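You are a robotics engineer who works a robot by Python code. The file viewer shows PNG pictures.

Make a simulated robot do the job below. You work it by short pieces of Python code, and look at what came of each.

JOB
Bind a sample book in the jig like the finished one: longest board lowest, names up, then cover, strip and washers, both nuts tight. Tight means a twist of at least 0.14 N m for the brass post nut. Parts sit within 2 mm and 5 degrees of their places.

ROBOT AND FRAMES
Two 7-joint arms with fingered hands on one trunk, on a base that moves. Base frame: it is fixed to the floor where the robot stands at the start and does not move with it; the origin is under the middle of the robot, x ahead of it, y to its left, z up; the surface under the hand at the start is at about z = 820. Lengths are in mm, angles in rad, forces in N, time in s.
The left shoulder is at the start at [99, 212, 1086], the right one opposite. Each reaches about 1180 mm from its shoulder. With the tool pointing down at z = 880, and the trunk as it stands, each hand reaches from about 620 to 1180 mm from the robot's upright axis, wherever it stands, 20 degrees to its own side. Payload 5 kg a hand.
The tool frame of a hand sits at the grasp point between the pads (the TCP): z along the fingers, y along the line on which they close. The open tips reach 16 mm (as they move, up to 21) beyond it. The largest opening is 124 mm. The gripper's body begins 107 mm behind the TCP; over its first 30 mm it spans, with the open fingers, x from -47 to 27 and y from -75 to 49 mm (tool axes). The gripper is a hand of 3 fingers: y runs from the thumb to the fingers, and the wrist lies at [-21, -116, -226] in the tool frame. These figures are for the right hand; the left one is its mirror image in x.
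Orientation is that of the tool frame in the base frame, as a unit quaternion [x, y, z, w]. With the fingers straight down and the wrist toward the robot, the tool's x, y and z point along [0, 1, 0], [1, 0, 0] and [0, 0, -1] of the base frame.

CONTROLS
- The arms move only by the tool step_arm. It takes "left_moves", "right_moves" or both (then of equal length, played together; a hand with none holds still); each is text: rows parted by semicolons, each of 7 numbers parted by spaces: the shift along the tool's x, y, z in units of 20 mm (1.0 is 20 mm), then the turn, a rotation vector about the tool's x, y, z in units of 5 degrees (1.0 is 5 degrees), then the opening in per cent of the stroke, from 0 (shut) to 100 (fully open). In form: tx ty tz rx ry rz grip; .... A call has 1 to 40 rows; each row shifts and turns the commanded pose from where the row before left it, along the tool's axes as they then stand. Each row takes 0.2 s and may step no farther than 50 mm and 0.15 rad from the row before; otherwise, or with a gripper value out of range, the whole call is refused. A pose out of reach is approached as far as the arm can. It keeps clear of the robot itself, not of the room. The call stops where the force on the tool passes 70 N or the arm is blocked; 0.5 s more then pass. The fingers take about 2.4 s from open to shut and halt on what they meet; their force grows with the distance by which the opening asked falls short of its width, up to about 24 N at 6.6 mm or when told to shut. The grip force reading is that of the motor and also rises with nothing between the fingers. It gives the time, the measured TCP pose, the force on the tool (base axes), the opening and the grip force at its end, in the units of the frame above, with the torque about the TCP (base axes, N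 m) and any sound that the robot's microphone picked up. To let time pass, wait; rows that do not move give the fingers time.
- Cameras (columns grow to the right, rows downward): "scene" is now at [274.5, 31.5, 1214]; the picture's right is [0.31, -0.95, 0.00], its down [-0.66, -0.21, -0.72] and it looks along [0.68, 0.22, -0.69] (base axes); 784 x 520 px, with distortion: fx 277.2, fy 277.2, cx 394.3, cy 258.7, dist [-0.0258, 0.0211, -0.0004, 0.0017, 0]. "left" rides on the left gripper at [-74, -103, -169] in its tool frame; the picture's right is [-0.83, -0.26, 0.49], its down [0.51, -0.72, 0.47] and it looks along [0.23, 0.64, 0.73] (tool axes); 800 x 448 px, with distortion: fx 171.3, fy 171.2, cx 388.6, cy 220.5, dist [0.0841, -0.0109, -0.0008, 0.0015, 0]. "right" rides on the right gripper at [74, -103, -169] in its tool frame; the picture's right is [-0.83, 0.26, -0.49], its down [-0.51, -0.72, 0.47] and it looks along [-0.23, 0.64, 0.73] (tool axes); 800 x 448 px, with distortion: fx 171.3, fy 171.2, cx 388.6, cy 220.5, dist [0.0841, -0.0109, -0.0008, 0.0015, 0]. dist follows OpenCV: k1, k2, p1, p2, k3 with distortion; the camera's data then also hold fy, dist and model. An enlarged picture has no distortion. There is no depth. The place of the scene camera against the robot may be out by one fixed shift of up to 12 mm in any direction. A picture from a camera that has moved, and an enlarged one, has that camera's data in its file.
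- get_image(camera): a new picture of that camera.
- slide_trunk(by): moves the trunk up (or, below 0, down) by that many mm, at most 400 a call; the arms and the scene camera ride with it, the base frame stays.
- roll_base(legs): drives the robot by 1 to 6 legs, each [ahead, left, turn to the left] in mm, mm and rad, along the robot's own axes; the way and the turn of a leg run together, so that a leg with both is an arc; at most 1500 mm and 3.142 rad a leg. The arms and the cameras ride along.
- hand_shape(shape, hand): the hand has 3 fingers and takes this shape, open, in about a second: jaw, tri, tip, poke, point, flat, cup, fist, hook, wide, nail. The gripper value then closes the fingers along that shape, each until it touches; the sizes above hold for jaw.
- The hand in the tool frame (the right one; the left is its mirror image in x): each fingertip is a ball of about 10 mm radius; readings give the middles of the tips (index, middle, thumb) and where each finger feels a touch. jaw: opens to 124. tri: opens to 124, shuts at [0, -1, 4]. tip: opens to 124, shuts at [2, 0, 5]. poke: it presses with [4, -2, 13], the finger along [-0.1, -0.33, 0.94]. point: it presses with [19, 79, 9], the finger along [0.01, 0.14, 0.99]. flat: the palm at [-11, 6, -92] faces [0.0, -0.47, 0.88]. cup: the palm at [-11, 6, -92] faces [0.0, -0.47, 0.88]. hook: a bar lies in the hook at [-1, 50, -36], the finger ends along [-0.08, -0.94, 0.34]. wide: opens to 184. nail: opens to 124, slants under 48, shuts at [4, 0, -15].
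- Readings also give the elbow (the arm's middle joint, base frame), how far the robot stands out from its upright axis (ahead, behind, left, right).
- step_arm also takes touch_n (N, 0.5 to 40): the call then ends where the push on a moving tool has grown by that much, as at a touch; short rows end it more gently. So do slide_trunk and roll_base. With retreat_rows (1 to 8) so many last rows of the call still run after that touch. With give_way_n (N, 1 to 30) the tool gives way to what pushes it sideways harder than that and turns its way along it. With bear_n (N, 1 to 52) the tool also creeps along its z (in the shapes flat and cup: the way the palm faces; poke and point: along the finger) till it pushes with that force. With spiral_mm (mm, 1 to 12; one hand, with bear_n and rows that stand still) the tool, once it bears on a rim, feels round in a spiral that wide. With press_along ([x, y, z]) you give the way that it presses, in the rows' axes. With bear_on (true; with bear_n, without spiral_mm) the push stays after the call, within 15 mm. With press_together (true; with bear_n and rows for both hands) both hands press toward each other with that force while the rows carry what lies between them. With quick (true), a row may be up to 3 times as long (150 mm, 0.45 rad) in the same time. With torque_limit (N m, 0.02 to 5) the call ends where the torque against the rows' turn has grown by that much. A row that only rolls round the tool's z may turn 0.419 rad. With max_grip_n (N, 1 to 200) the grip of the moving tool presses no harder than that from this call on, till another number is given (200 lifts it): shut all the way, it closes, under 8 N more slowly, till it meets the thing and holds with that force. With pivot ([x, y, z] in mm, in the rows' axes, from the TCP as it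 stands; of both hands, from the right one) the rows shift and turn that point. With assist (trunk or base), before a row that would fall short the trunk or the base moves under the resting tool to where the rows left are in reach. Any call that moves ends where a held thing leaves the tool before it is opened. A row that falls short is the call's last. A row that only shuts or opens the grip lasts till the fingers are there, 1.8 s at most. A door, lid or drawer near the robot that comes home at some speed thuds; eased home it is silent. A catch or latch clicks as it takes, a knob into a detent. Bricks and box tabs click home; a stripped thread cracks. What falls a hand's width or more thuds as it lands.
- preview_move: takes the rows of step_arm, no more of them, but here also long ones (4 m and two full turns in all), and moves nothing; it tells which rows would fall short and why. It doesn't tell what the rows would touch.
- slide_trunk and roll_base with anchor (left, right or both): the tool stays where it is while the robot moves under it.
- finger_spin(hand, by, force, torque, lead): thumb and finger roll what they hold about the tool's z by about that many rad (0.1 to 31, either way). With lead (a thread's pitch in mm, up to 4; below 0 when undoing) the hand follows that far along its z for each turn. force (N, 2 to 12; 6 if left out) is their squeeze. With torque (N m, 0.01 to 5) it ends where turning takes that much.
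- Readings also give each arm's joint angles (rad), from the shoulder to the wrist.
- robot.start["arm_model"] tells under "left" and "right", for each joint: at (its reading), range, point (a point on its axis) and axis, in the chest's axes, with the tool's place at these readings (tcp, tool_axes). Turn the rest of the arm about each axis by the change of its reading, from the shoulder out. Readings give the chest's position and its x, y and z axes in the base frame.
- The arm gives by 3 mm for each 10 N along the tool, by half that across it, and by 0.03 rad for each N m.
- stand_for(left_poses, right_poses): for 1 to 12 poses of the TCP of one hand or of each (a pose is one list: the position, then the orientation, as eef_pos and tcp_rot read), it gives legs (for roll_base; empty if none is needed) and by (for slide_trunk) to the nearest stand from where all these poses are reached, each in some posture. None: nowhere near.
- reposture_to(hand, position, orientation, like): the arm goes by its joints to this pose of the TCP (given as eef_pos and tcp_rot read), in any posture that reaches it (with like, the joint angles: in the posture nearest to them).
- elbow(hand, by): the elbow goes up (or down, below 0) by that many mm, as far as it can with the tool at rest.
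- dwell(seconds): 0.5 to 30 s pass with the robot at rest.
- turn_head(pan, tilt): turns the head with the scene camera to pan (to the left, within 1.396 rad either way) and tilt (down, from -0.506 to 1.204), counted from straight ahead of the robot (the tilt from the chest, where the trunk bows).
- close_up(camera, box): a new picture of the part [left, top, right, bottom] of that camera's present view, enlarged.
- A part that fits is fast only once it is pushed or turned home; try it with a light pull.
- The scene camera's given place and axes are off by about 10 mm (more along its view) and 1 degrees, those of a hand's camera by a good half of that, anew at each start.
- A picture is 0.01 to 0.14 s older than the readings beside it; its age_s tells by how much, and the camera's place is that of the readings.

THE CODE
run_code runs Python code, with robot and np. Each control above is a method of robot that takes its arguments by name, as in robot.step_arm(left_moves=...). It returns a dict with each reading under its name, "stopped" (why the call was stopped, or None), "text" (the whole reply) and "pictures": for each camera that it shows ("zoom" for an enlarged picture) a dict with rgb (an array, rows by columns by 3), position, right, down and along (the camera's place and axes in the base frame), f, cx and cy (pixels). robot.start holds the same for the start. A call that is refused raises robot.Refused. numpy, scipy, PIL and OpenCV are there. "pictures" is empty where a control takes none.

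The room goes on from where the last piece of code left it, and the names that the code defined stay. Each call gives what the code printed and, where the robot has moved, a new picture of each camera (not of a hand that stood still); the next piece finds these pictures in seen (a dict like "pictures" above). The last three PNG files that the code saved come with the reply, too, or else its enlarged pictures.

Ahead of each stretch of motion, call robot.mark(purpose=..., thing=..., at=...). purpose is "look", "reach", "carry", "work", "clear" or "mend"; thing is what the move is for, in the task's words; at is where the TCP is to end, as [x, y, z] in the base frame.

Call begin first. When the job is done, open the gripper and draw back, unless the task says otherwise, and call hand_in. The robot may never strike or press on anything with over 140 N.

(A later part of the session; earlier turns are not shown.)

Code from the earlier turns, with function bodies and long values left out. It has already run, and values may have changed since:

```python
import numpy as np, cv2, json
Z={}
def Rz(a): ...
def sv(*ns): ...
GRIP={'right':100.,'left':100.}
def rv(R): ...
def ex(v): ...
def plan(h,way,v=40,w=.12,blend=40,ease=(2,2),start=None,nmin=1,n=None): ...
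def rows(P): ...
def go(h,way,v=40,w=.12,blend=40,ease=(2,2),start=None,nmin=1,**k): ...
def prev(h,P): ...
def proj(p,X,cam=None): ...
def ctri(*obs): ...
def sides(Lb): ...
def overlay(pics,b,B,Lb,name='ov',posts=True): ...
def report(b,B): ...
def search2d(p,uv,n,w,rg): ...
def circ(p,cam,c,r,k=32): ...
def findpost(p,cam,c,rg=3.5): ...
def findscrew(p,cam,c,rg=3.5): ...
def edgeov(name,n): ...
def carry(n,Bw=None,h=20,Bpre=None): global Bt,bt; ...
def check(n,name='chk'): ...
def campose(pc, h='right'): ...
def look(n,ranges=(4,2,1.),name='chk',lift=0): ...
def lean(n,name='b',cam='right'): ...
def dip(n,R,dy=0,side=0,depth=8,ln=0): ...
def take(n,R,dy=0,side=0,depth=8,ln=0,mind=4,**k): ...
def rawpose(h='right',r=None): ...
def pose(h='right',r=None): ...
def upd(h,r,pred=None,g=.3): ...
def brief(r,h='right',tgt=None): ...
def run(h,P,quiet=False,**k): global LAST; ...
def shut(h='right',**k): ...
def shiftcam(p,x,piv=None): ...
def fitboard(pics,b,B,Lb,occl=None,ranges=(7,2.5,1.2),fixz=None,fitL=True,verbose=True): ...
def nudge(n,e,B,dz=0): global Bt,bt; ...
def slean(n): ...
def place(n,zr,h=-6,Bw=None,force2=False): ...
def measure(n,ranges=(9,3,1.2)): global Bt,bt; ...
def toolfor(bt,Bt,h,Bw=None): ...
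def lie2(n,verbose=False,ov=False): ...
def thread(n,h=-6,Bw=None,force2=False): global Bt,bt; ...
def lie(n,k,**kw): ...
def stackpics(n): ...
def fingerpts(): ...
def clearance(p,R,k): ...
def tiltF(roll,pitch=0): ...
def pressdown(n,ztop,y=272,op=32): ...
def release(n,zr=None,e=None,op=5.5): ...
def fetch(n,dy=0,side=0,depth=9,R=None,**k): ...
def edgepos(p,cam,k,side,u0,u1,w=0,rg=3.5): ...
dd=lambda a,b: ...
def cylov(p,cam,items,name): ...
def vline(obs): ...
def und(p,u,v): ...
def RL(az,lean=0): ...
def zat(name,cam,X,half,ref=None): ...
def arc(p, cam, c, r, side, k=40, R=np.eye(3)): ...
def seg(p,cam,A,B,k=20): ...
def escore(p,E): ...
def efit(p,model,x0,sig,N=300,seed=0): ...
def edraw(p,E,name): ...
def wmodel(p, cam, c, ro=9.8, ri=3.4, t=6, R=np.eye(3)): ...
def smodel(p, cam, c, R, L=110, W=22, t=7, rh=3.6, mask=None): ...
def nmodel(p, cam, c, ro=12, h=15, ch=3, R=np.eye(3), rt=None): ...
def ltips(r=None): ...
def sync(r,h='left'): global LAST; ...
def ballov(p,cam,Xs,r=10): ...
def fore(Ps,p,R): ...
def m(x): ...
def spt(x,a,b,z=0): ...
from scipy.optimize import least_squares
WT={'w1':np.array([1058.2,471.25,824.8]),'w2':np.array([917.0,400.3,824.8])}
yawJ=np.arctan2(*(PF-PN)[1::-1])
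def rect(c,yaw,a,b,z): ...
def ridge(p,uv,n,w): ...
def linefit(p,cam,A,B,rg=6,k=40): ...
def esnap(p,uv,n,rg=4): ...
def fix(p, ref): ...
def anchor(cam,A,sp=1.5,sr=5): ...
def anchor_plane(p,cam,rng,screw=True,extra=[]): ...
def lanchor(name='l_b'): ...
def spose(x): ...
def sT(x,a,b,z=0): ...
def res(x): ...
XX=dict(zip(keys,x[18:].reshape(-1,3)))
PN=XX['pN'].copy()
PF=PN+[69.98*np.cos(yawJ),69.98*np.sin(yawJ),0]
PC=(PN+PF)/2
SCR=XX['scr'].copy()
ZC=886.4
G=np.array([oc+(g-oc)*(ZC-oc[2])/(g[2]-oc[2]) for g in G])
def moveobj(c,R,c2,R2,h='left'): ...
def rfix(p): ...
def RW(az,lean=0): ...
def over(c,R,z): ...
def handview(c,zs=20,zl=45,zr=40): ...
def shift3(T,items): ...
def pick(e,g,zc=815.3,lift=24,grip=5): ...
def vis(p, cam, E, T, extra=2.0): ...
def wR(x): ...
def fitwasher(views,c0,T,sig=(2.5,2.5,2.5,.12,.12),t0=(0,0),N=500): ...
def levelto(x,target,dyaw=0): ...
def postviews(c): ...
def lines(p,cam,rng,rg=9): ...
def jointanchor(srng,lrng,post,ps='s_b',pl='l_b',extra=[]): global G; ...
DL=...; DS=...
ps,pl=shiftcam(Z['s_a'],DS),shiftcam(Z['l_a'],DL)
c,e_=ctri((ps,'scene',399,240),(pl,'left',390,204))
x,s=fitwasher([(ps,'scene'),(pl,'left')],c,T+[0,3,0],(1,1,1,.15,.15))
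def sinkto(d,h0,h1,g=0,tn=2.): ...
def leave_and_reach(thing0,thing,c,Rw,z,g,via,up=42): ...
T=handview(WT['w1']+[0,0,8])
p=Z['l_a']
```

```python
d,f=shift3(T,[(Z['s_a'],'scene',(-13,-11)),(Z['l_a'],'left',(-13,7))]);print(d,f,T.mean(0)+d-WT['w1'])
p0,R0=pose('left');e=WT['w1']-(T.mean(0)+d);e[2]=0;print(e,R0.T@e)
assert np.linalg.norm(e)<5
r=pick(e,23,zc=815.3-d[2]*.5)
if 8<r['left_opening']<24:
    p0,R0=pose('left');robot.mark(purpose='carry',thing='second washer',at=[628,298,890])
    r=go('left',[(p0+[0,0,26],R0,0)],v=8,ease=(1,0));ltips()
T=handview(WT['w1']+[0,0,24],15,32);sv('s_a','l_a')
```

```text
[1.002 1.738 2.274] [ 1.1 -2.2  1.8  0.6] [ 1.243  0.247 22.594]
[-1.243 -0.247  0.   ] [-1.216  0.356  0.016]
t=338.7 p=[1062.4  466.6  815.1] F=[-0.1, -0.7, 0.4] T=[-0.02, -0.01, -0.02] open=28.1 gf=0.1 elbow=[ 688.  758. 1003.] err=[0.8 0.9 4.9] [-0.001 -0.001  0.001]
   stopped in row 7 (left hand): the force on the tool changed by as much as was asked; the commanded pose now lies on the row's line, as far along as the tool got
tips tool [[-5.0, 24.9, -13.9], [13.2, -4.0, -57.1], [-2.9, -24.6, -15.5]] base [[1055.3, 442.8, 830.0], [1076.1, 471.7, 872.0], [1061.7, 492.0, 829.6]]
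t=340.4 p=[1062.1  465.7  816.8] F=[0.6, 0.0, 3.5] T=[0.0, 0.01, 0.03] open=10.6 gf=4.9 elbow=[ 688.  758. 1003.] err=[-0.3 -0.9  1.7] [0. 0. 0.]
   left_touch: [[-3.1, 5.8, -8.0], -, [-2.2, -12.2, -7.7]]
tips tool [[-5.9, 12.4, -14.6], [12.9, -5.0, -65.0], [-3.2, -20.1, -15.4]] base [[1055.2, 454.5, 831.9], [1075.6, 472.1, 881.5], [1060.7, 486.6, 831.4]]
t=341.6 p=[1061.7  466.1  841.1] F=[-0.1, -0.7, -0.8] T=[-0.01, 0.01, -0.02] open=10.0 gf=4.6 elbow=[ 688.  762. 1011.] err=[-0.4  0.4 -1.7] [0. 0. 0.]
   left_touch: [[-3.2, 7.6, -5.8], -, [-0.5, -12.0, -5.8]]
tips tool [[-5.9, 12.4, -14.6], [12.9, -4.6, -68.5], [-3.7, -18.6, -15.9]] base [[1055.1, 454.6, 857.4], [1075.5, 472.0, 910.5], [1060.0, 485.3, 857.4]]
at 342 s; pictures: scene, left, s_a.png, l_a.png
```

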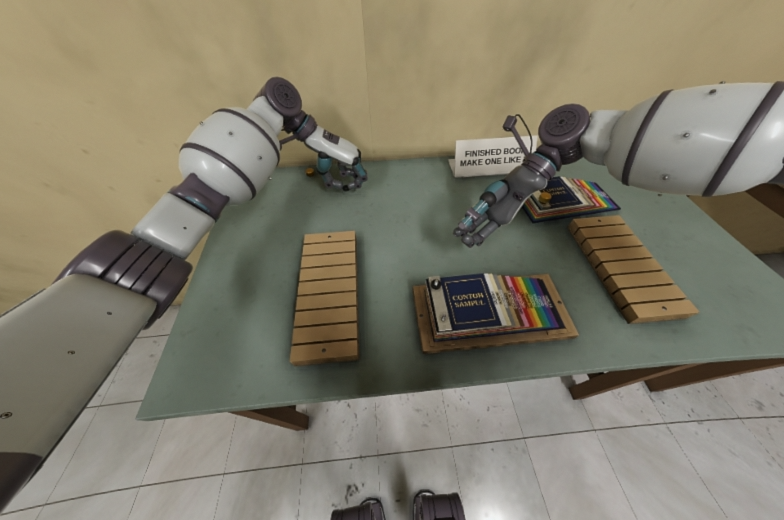

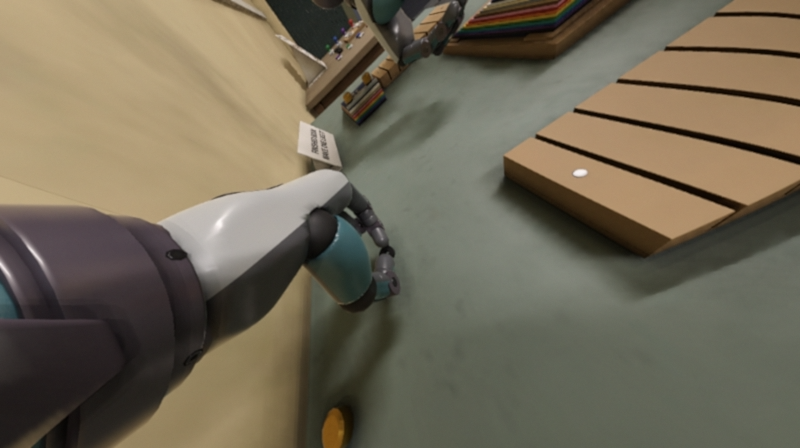

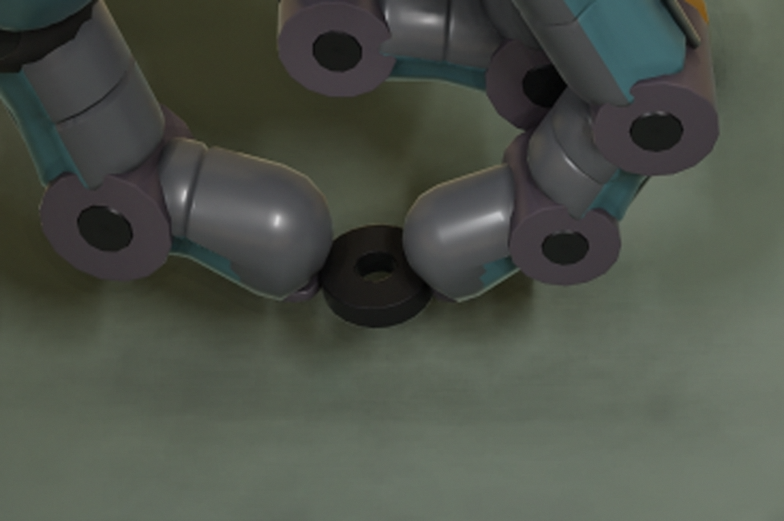

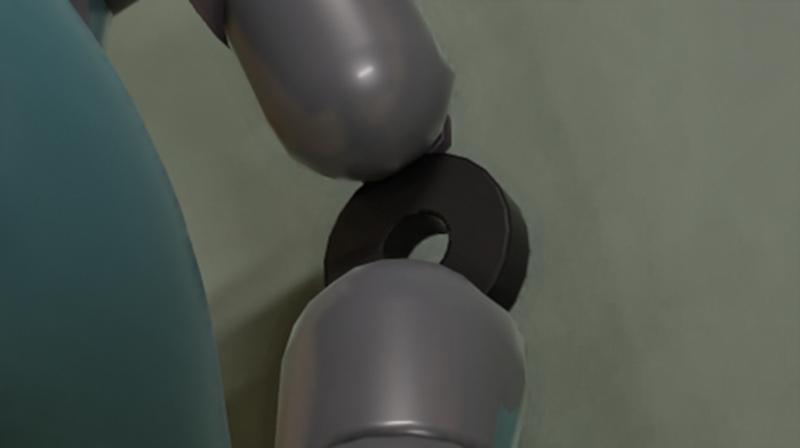

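```python
c,e_=ctri((Z['s_a'],'scene',376,267),(Z['l_a'],'left',417,245));print(c,e_)
p0,R0=pose('left');print('tool',R0.T@(c-p0))
x,s=fitwasher([(Z['s_a'],'scene'),(Z['l_a'],'left')],c,T+[0,1,0],(1,1,1,.2,.2));print(x.round(3),s,'normal in tool',(R0.T@wR(x)[:,2]).round(3),np.degrees(x[3:]))
pt,Rt=levelto(x,PN+[0,0,5+8],-13);print(pt,Rt.round(3))
P=plan('left',[(p0+[-25,-5,55],ex(.15*rv(Rt@R0.T))@R0,0),([760,380,950],Rt,0),(pt+[8,8,16],Rt,0),(pt,Rt,0)],v=38,w=.08,blend=[30,40,60,10],ease=(2,3));print(len(P));prev('left',P)
```

```text
[1057.501  474.019  848.215] 0.1
tool [-5.184 -7.53  -6.23 ]
[1057.609  474.089  848.581   -0.007   -0.094] 0.4844098142782818 normal in tool [-0.094  0.041 -0.995] [-0.399 -5.391]
[629.462 294.738 917.097] [[ 0.947 -0.306 -0.103]
 [-0.308 -0.951 -0.01 ]
 [-0.094  0.041 -0.995]]
17
every row is in reach
left fingertips at the last pose, as now bent (base frame): [[621.0, 285.0, 928.0], [650.0, 296.0, 980.0], [634.0, 315.0, 929.0]]
at 342 s; pictures: scene, a.png, b.png
```

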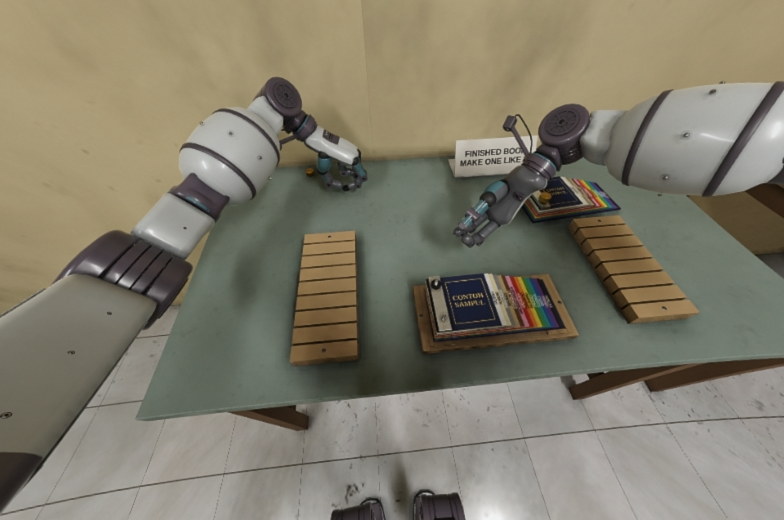

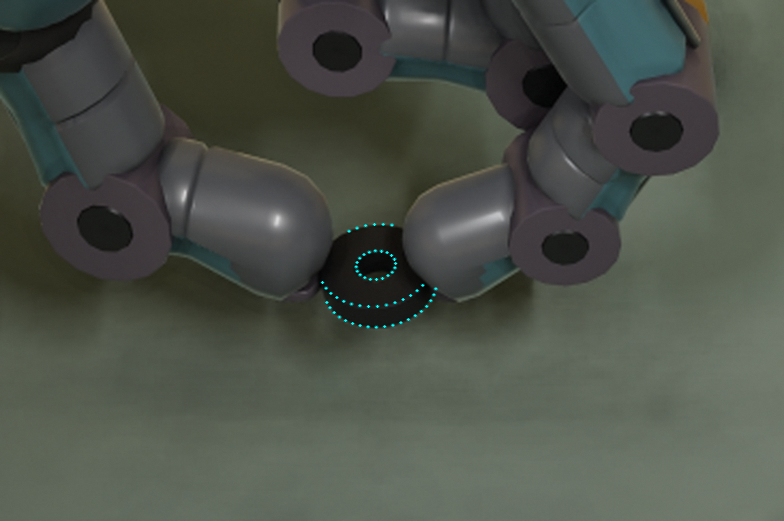

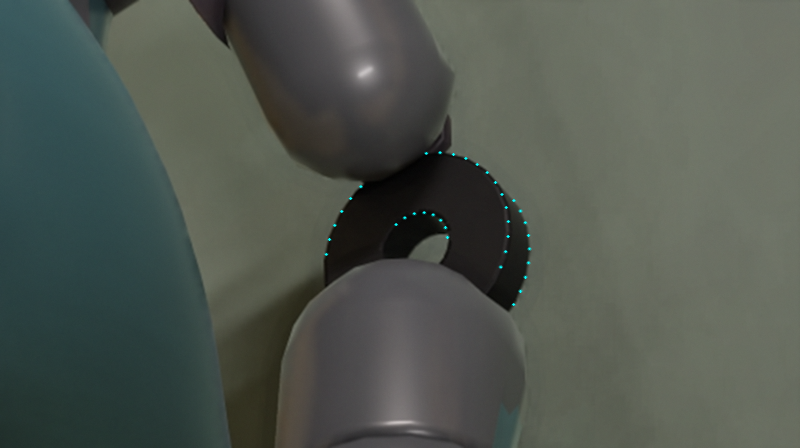

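```python
r=run('left',P);ltips()
T=postviews(PN+[0,0,8]);sv('s_a','l_a','l_b')
```

```text
t=345.2 p=[630.1 297.6 913.8] F=[0.2, 0.2, 0.1] T=[-0.01, -0.03, 0.0] open=9.9 gf=5.1 elbow=[616. 780. 920.] err=[ 0.6  2.9 -3.3] [ 0.001 -0.006 -0.001]
   left_touch: [[-2.9, 6.3, -5.8], -, [-1.5, -11.8, -6.0]]
tips tool [[-5.9, 12.4, -14.6], [12.9, -4.6, -68.5], [-3.7, -18.6, -15.9]] base [[621.7, 285.8, 931.7], [650.2, 296.7, 982.9], [633.4, 314.6, 931.5]]
at 345 s; pictures: scene, left, s_a.png, l_a.png, l_b.png
```

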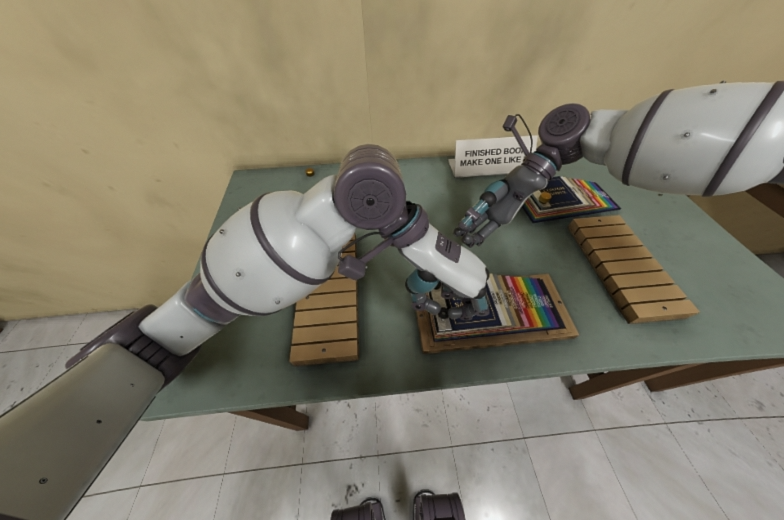

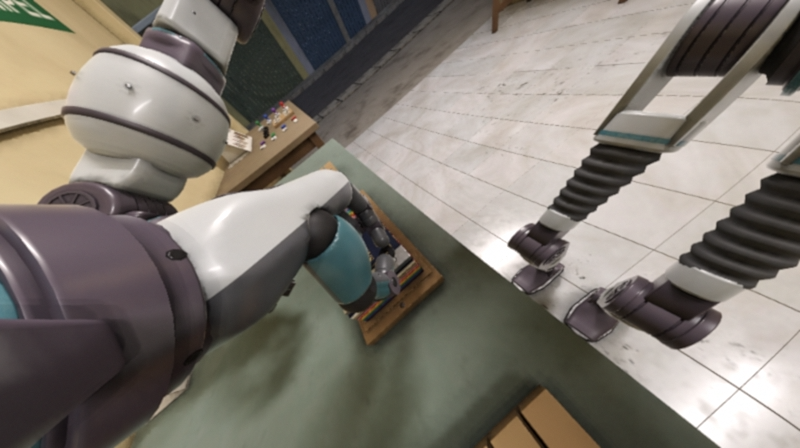

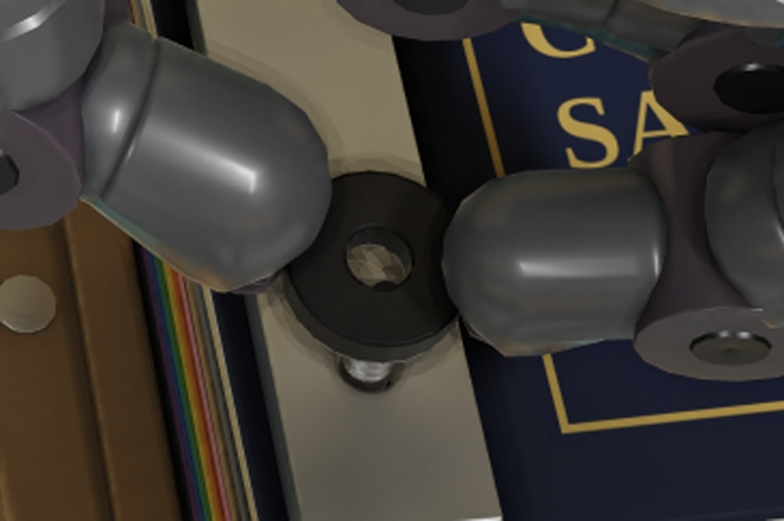

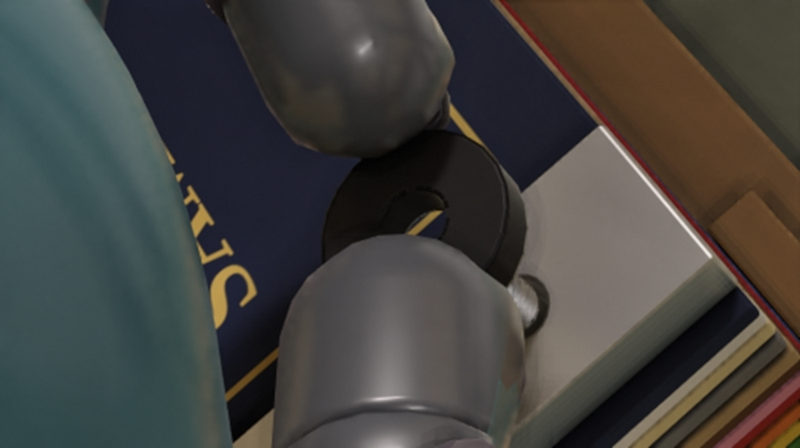

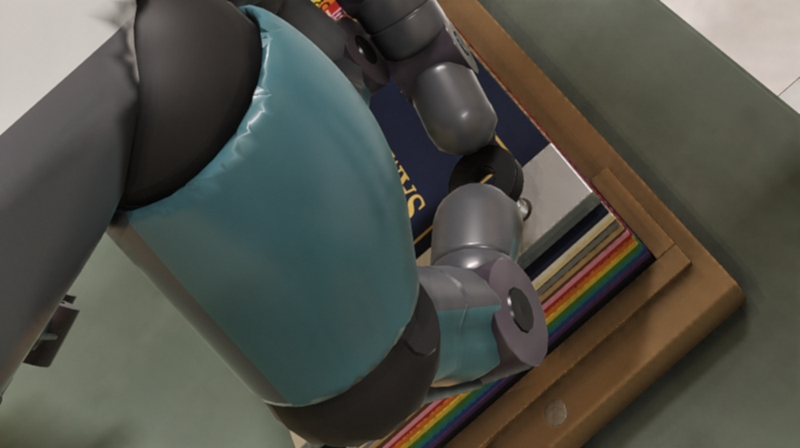

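```python
DS=anchor_plane(Z['s_b'],'scene',[(1,(.75,.98)),(2,(.02,.98)),(3,(.02,.08))])
ZS=ZC+8
def stripend(p):
    def m(x):
        c=np.array([x[0],x[1],ZS]);R=Rz(x[2]);T_=lambda a,b,z=0:c+R@np.array([a,b,z])
        return [seg(p,'scene',T_(-55,11),T_(-36,11),14),seg(p,'scene',T_(-55,-11),T_(-36,-11),14),seg(p,'scene',T_(-55,-11),T_(-55,11),20),seg(p,'scene',T_(-55,-11,-8),T_(-55,11,-8),8)]
    x,s=efit(p,m,[PC[0],PC[1],yawJ],[.8,.6,.002],100);c=np.array([x[0],x[1],ZS]);print('strip',x-[PC[0],PC[1],yawJ],s);edraw(p,m(x),'c');return [c+Rz(x[2])@np.array([-55,b,0]) for b in(-11,11)]
pe=shiftcam(zat('s_e','scene',PN+[-12,0,-16],16),DS);SE=stripend(pe)
A=[(Z['l_a'],np.array([601,126.]),SE[0],1),(Z['l_a'],np.array([712,257.]),SE[1],1),(Z['l_b'],findscrew(Z['l_b'],'left',SCR,3)[0],SCR,1),(Z['l_b'],np.array([692,262.]),XX['rA'],.5),(Z['l_b'],np.array([675,244.]),XX['rJ'],.5),(Z['l_a'],np.array([751,191.]),XX['rB'],.5)]
DL=anchor('left',A,2,5)
ps,pl=shiftcam(Z['s_a'],DS),shiftcam(Z['l_a'],DL)
c,e_=ctri((ps,'scene',379,258),(pl,'left',414,221));print(c,e_)
x,s=fitwasher([(ps,'scene'),(pl,'left')],c,T+[0,1,0],(1,1,1,.15,.15));print(x.round(3),s,np.degrees(x[3:]),'bottom-post',(x[:3]-5*wR(x)[:,2]-PN).round(2))
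```

```text
scene anchor [ 0.26  0.06  0.13 -0.03 -0.23  0.44] rms 0.32
strip [-0.17  -0.361  0.002] 0.3409631346287885
left anchor [ 1.04  0.08  0.94 -1.15 -0.66 -2.65] [-0.18 -0.2   0.13  0.17  0.03 -0.04 -0.17  0.06  0.07  0.06  0.12  0.04]
[626.936 305.888 922.324] 0.0
[627.13  305.88  922.475   0.014  -0.016] 0.4526336492023841 [ 0.811 -0.905] bottom-post [-0.44  2.35  6.65]
at 345 s; pictures: c.png, a.png, b.png
```

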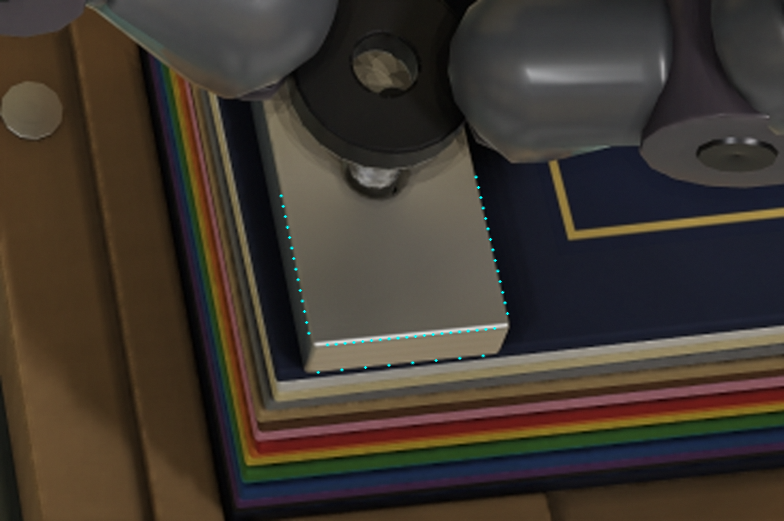

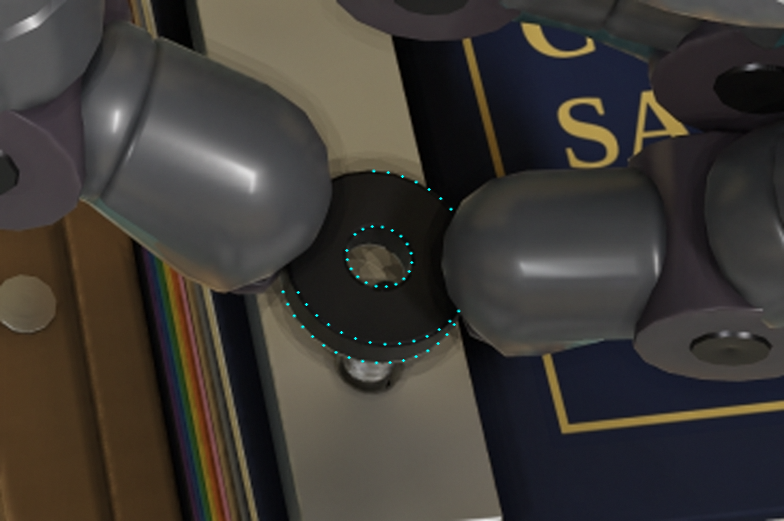

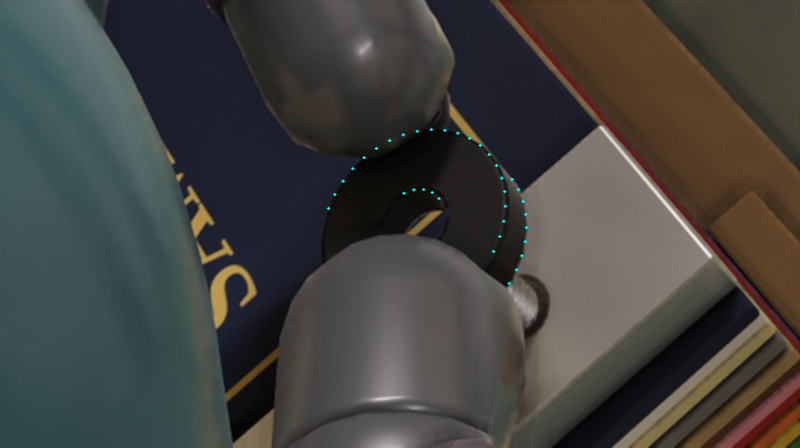

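```python
def sinkto(d,h0,h1,g=0,tn=2.,Rt=None):
    p0,R0=pose('left');Rt=R0 if Rt is None else Rt;zs=[.7,1.8,min(3.3,h0-1.5)]
    while zs[-1]<h0+3: zs.append(zs[-1]+2.)
    while zs[-1]<h1-4: zs.append(zs[-1]+3.3)
    while zs[-1]<h1+1.5: zs.append(zs[-1]+2.)
    P=[(p0,R0,g)]+[(p0+d-[0,0,z],Rt,g) for z in zs];r=run('left',P,touch_n=tn);ltips();print('moved',pose('left')[0]-p0,np.round(zs,1));return r
r=sinkto(np.array([.45,-2.35,0]),6.65,23.1)
T=postviews(PN+[0,0,-8]);sv('s_a','l_a')
```

```text
t=347.1 p=[630.  295.1 906. ] F=[-0.7, -0.4, 0.3] T=[0.07, -0.01, -0.01] open=9.9 gf=5.1 elbow=[613. 779. 915.] err=[-0.1  1.9 15.1] [-0.001 -0.004 -0.   ]
   left_touch: [[-1.8, 6.9, -6.3], -, [-0.7, -11.9, -5.6]]
   stopped in row 7 (left hand): the force on the tool changed by as much as was asked; the commanded pose now lies on the row's line, as far along as the tool got
tips tool [[-5.9, 12.4, -14.6], [12.9, -4.6, -68.5], [-3.7, -18.6, -15.9]] base [[622.0, 285.3, 921.6], [650.3, 296.2, 972.8], [633.7, 314.1, 921.4]]
moved [  0.346  -0.496 -10.108] [ 0.7  1.8  3.3  5.3  7.3  9.3 11.3 14.6 17.9 21.2 23.2 25.2]
at 347 s; pictures: scene, left, s_a.png, l_a.png
```

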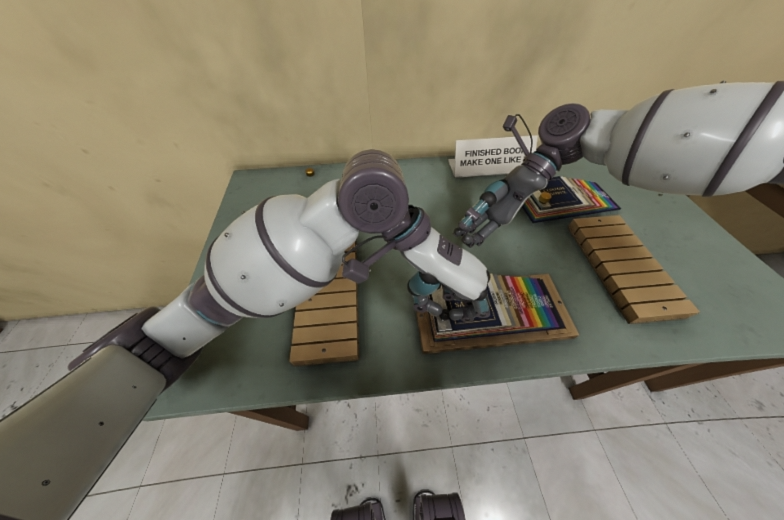

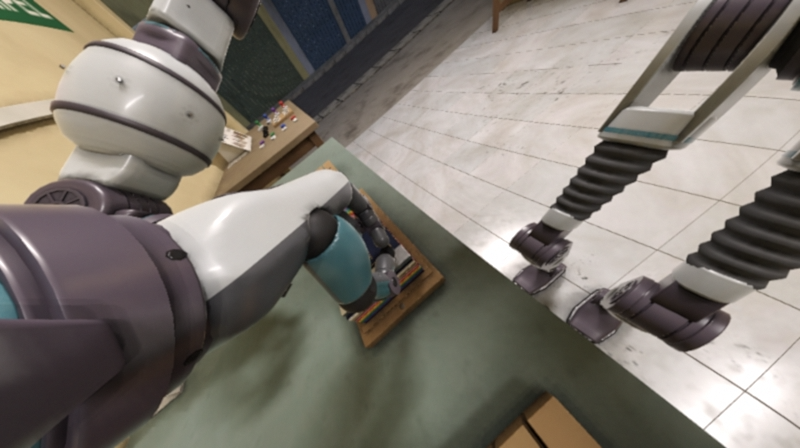

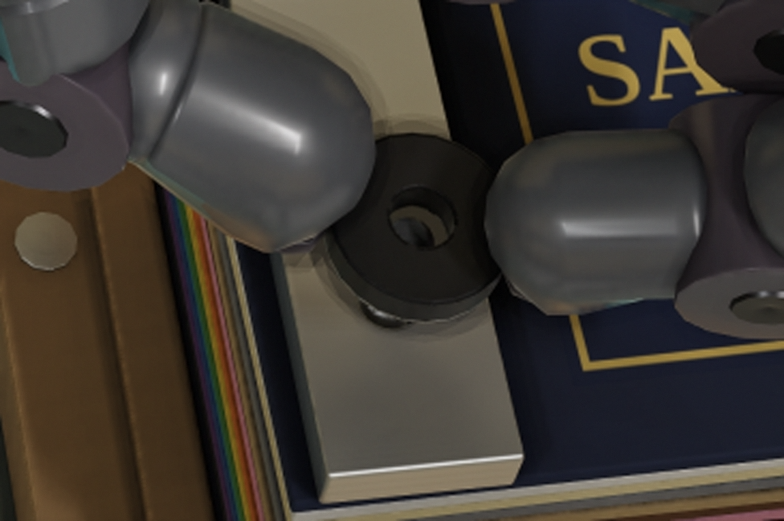

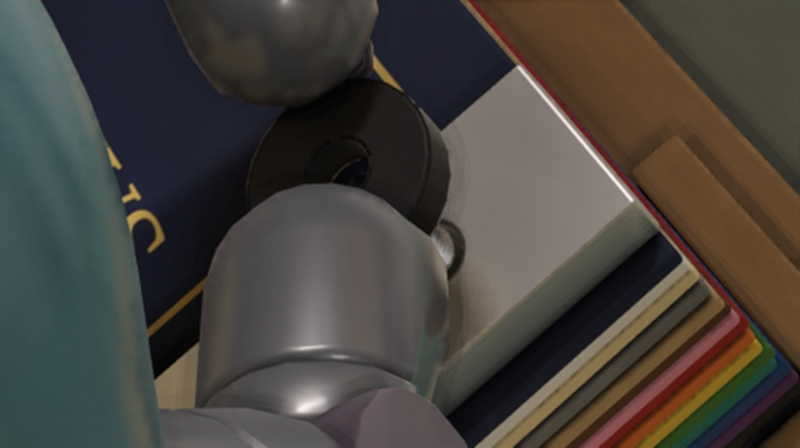

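```python
def nearanchor(u1,u2,u3):
    DS=anchor_plane(Z['s_b'],'scene',[(1,(.75,.98)),(2,(.02,.98)),(3,(.02,.08))])
    A=[(Z['l_a'],np.array(u1,float),SE[0],1),(Z['l_a'],np.array(u2,float),SE[1],1),(Z['l_b'],findscrew(Z['l_b'],'left',SCR,3)[0],SCR,1),(Z['l_a'],np.array(u3,float),XX['rB'],.5)]
    return DS,anchor('left',A,2,5)
DS,DL=nearanchor((520,66),(634,199),(676,136))
ps,pl=shiftcam(Z['s_a'],DS),shiftcam(Z['l_a'],DL)
c,e_=ctri((ps,'scene',421,217),(pl,'left',338,168));print(c,e_)
x,s=fitwasher([(ps,'scene'),(pl,'left')],c,T+[0,1,0],(1,1,1,.15,.15));print(x.round(3),s,np.degrees(x[3:]),'bottom-post',(x[:3]-5*wR(x)[:,2]-PN).round(2))
p=shiftcam(zat('s_h','scene',PN+[0,0,3],6),DS);edraw(p,[arc(p,'scene',PN,1.8,'all',20),arc(p,'scene',x[:3]-5*wR(x)[:,2],3.5,'all',30,R=wR(x))],'c')
```

```text
scene anchor [ 0.29  0.09  0.06  0.01 -0.21  0.44] rms 0.31
left anchor [-0.06  1.27  0.51 -3.38  1.68 -3.71] [-0.17 -0.23  0.15  0.26 -0.01 -0.05  0.06  0.04]
[627.101 302.629 915.742] 0.0
[627.409 302.279 915.113  -0.02   -0.031] 0.40436257014126775 [-1.126 -1.783] bottom-post [-0.09 -1.41 -0.71]
at 347 s; pictures: a.png, b.png, c.png
```

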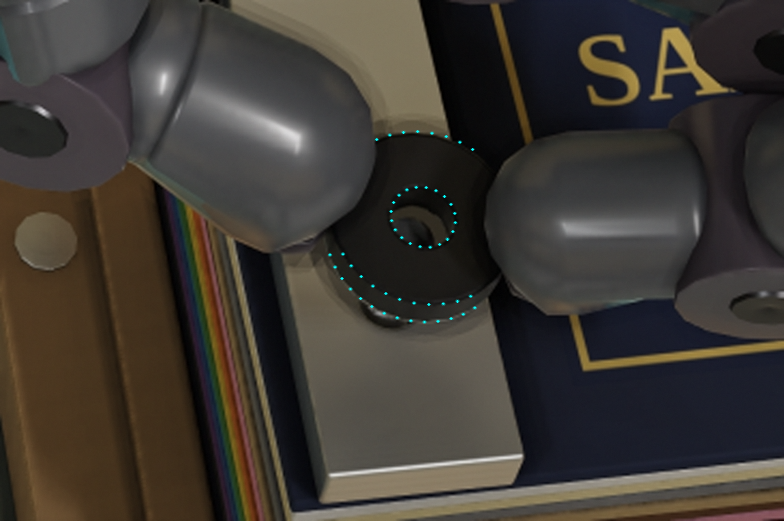

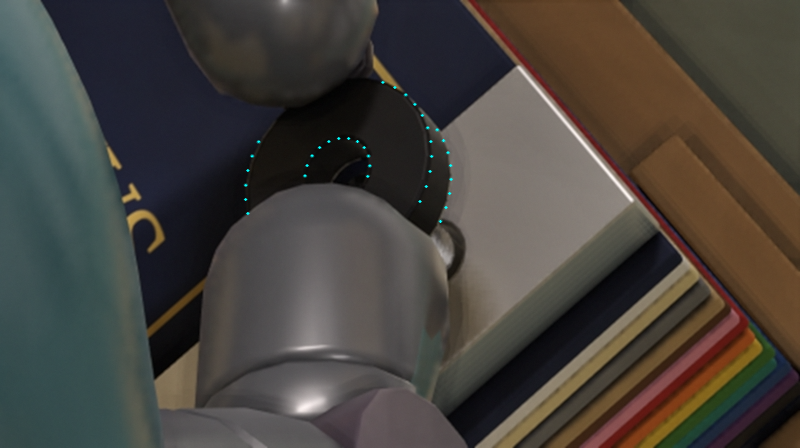

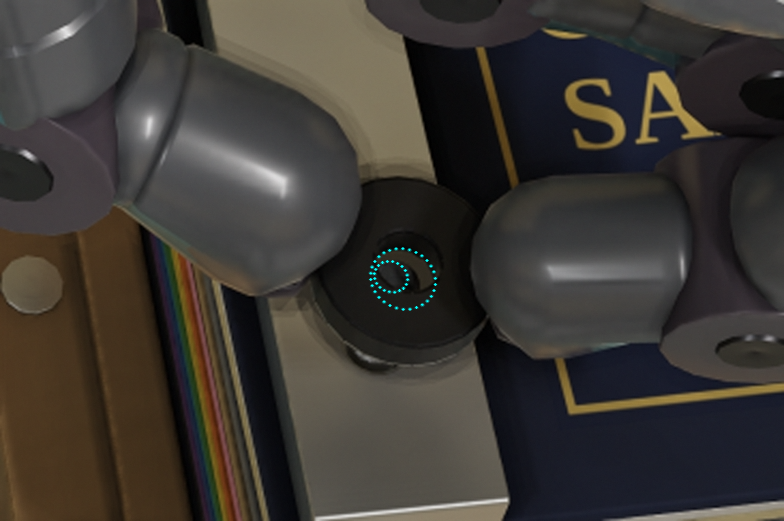

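```python
robot.mark(purpose='mend',thing='second washer',at=[630,296,890])
p0,R0=pose('left');d=np.array([.15,1.2,0]);zs=[0,.5,1.5,3,5,8,11,13.5,15.5,17.5,19]
r=run('left',[(p0,R0,0)]+[(p0+d-[0,0,z],R0,0) for z in zs],touch_n=2.2);ltips();print(pose('left')[0]-p0)
T=postviews(PN+[0,0,-8]);sv('s_a','l_a')
```

```text
t=349.8 p=[628.4 293.  891.1] F=[0.1, -0.4, -0.6] T=[0.0, -0.02, 0.02] open=10.0 gf=5.5 elbow=[607. 786. 909.] err=[-1.8 -3.3  4.1] [ 0.002 -0.    -0.   ]
   left_touch: [[-2.3, 6.1, -5.7], -, [-1.1, -12.1, -5.7]]
   stopped in row 11 (left hand): the force on the tool changed by as much as was asked; the commanded pose now lies on the row's line, as far along as the tool got
tips tool [[-5.9, 12.4, -14.6], [12.9, -4.6, -68.5], [-3.7, -18.6, -15.9]] base [[620.4, 283.2, 906.6], [648.6, 294.0, 958.0], [632.1, 312.0, 906.5]]
[ -1.6  -2.1 -14.9]
at 350 s; pictures: scene, left, s_a.png, l_a.png
```

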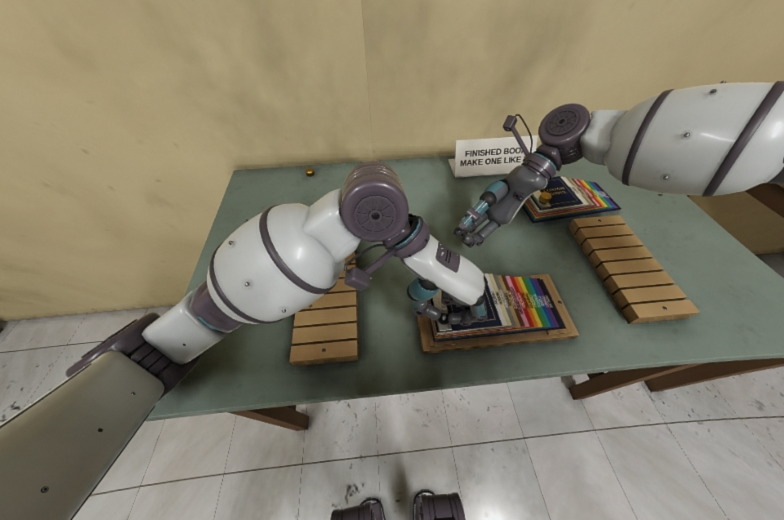

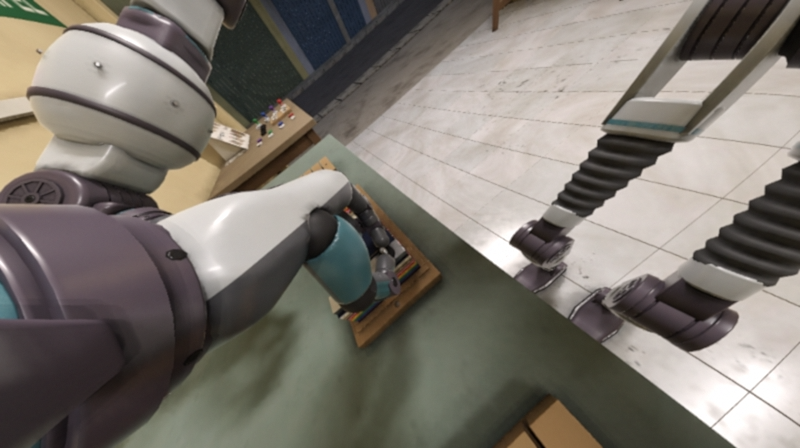

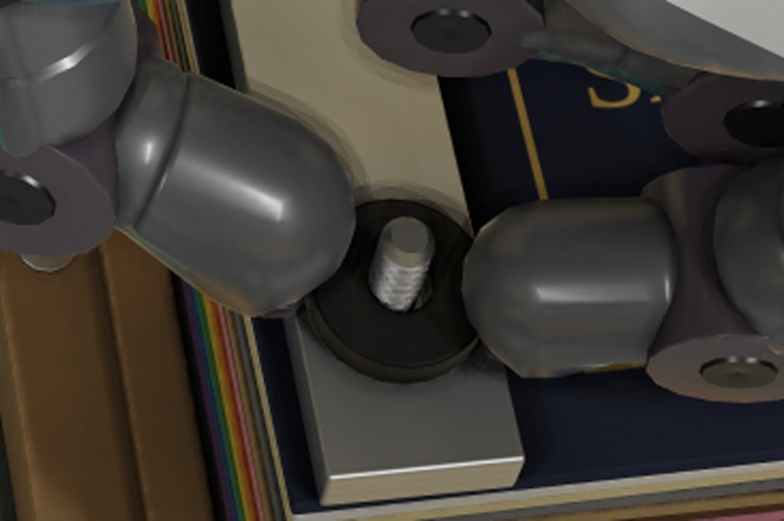

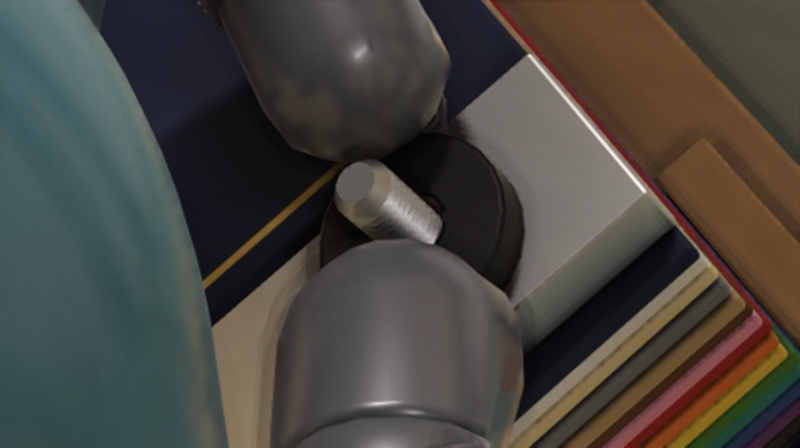

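```python
NT={'n2':np.array([1142.2,424.8,819.8]),'n1':np.array([1167.6,585.1,819.8])}
OFFL=np.array([0,4.,0]);MID=np.array([-4.2,-1.,-15.])
r=leave_and_reach('second washer','nut',NT['n2'],RW(-76),838,28,[850,400,945],up=46)
T=handview(NT['n2']+[0,0,16],20,45)
edraw(Z['s_a'],ballov(Z['s_a'],'scene',T)+nmodel(Z['s_a'],'scene',NT['n2'],12,16,3.5,rt=9),'a');p=Z['l_a'];edraw(p,ballov(p,'left',T)+nmodel(p,'left',NT['n2'],12,16,3.5,rt=9),'b')
zat('s_b','scene',PC+[-12,-20,-10],52);sv('s_b')
```

```text
every row is in reach
t=351.1 p=[628.5 292.9 890.8] F=[-0.1, -0.1, 0.0] T=[-0.01, -0.01, 0.0] open=34.3 gf=0.0 elbow=[607. 786. 909.] err=[ 0.1 -0.1 -0.3] [0.    0.    0.002]
   left_mean force: [0.07, -0.06, 0.08]
t=355.3 p=[1148.   422.2  836.8] F=[-0.6, -0.1, -0.7] T=[0.0, -0.01, 0.02] open=34.3 gf=0.1 elbow=[ 718.  692. 1034.] err=[ 1.3  1.9 -1.2] [-0.004  0.002  0.   ]
tips tool [[-4.0, 27.9, -13.5], [13.4, -3.8, -56.6], [-3.1, -28.2, -16.8]] base [[1149.8, 393.4, 852.2], [1158.7, 430.0, 894.0], [1137.1, 448.1, 853.3]]
at 355 s; pictures: scene, left, a.png, b.png, s_b.png
```

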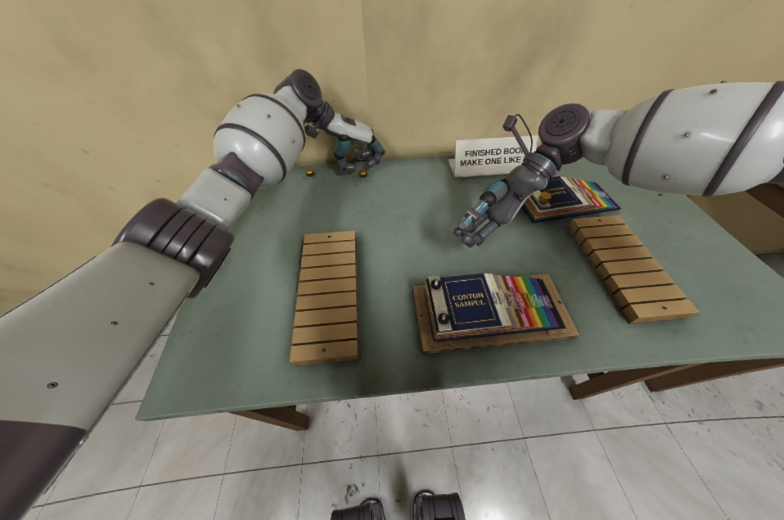

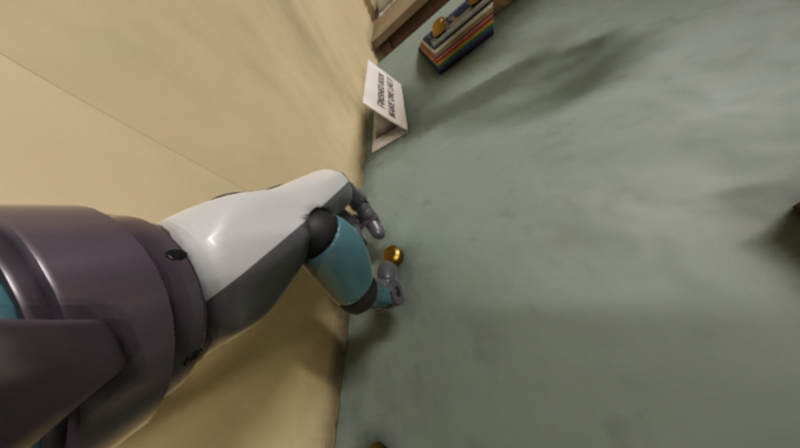

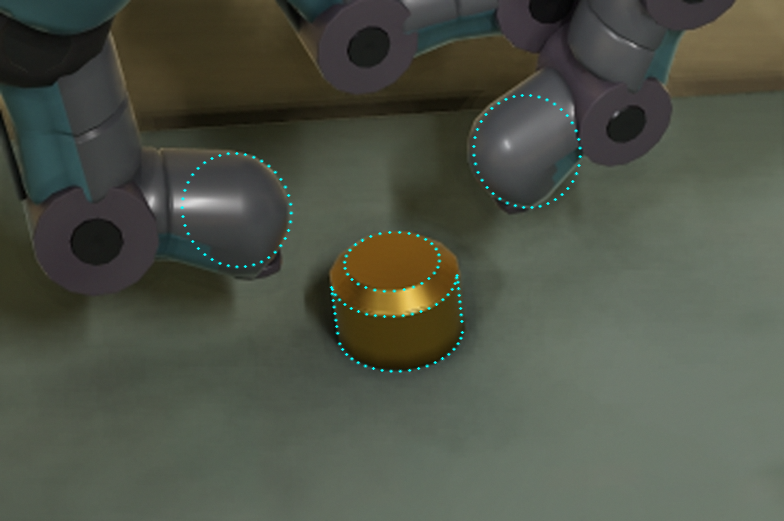

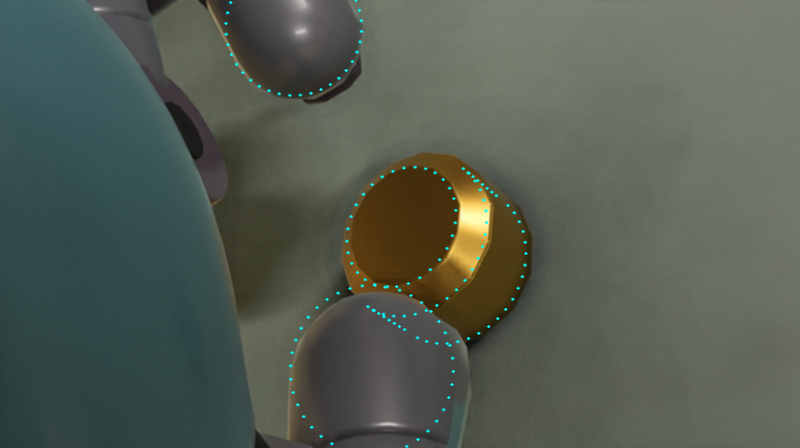

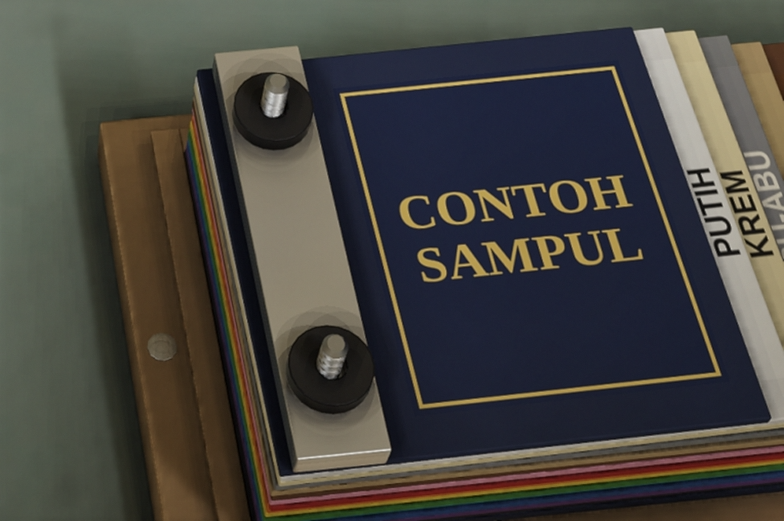

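```python
d,f=shift3(T,[(Z['s_a'],'scene',(-4,-2)),(Z['l_a'],'left',(-2,3))]);p0,R0=pose('left');print(d,f,T.mean(0)+d-NT['n2'])
e=NT['n2']-(T.mean(0)+d+R0@np.array([-.7,-1.,0]));e[2]=0;print(e,R0.T@e)
assert np.linalg.norm(e)<5
r=pick(e,28,zc=815.3,grip=6)
if 18<r['left_opening']<28:
    p0,R0=pose('left');robot.mark(purpose='carry',thing='nut',at=[701,298,905])
    r=go('left',[(p0+[0,0,26],R0,0)],v=8,ease=(1,0));ltips()
T=handview(NT['n2']+[0,0,33],15,34);sv('s_a','l_a')
```

```text
[-0.021  0.684  0.529] [ 0.1 -0.1  0.1  0. ] [ 1.227  0.615 33.505]
[-0.306 -1.416  0.   ] [-0.639  1.298  0.052]
t=357.1 p=[1147.4  421.7  814.9] F=[-0.7, 0.4, 0.4] T=[0.05, -0.03, 0.0] open=34.8 gf=0.0 elbow=[ 720.  685. 1029.] err=[0.6 2.3 3.6] [-0.003  0.002  0.   ]
   stopped in row 6 (left hand): the force on the tool changed by as much as was asked; the commanded pose now lies on the row's line, as far along as the tool got
tips tool [[-4.0, 27.9, -13.5], [13.4, -3.8, -56.6], [-3.1, -28.2, -16.8]] base [[1150.2, 394.2, 829.6], [1159.1, 431.0, 871.2], [1137.4, 449.0, 830.5]]
t=358.2 p=[1147.5  420.2  814.3] F=[0.1, 1.0, 3.0] T=[0.03, -0.01, 0.02] open=23.2 gf=6.2 elbow=[ 720.  685. 1029.] err=[ 0.1 -1.5 -0.6] [-0.     0.002 -0.002]
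   left_touch: [[-6.5, 11.4, -16.5], -, [-2.2, -19.4, -10.3]]
tips tool [[-5.3, 17.9, -15.8], [13.0, -4.0, -59.3], [-3.2, -23.3, -16.4]] base [[1146.6, 402.2, 830.9], [1158.9, 429.7, 873.3], [1138.7, 442.7, 829.7]]
t=359.5 p=[1147.8  421.3  840.2] F=[-0.1, 0.0, -0.1] T=[-0.03, -0.02, 0.01] open=19.6 gf=2.6 elbow=[ 721.  688. 1036.] err=[ 0.3  1.1 -0.1] [ 0.    -0.002  0.002]
   left_touch: [[-6.7, 11.4, -15.2], -, [-3.6, -14.7, -16.3]]
tips tool [[-5.6, 18.8, -14.2], [13.4, -4.1, -64.7], [-3.2, -23.3, -16.4]] base [[1146.6, 401.5, 855.3], [1159.2, 430.4, 904.7], [1138.8, 443.0, 855.7]]
at 359 s; pictures: scene, left, s_a.png, l_a.png
```

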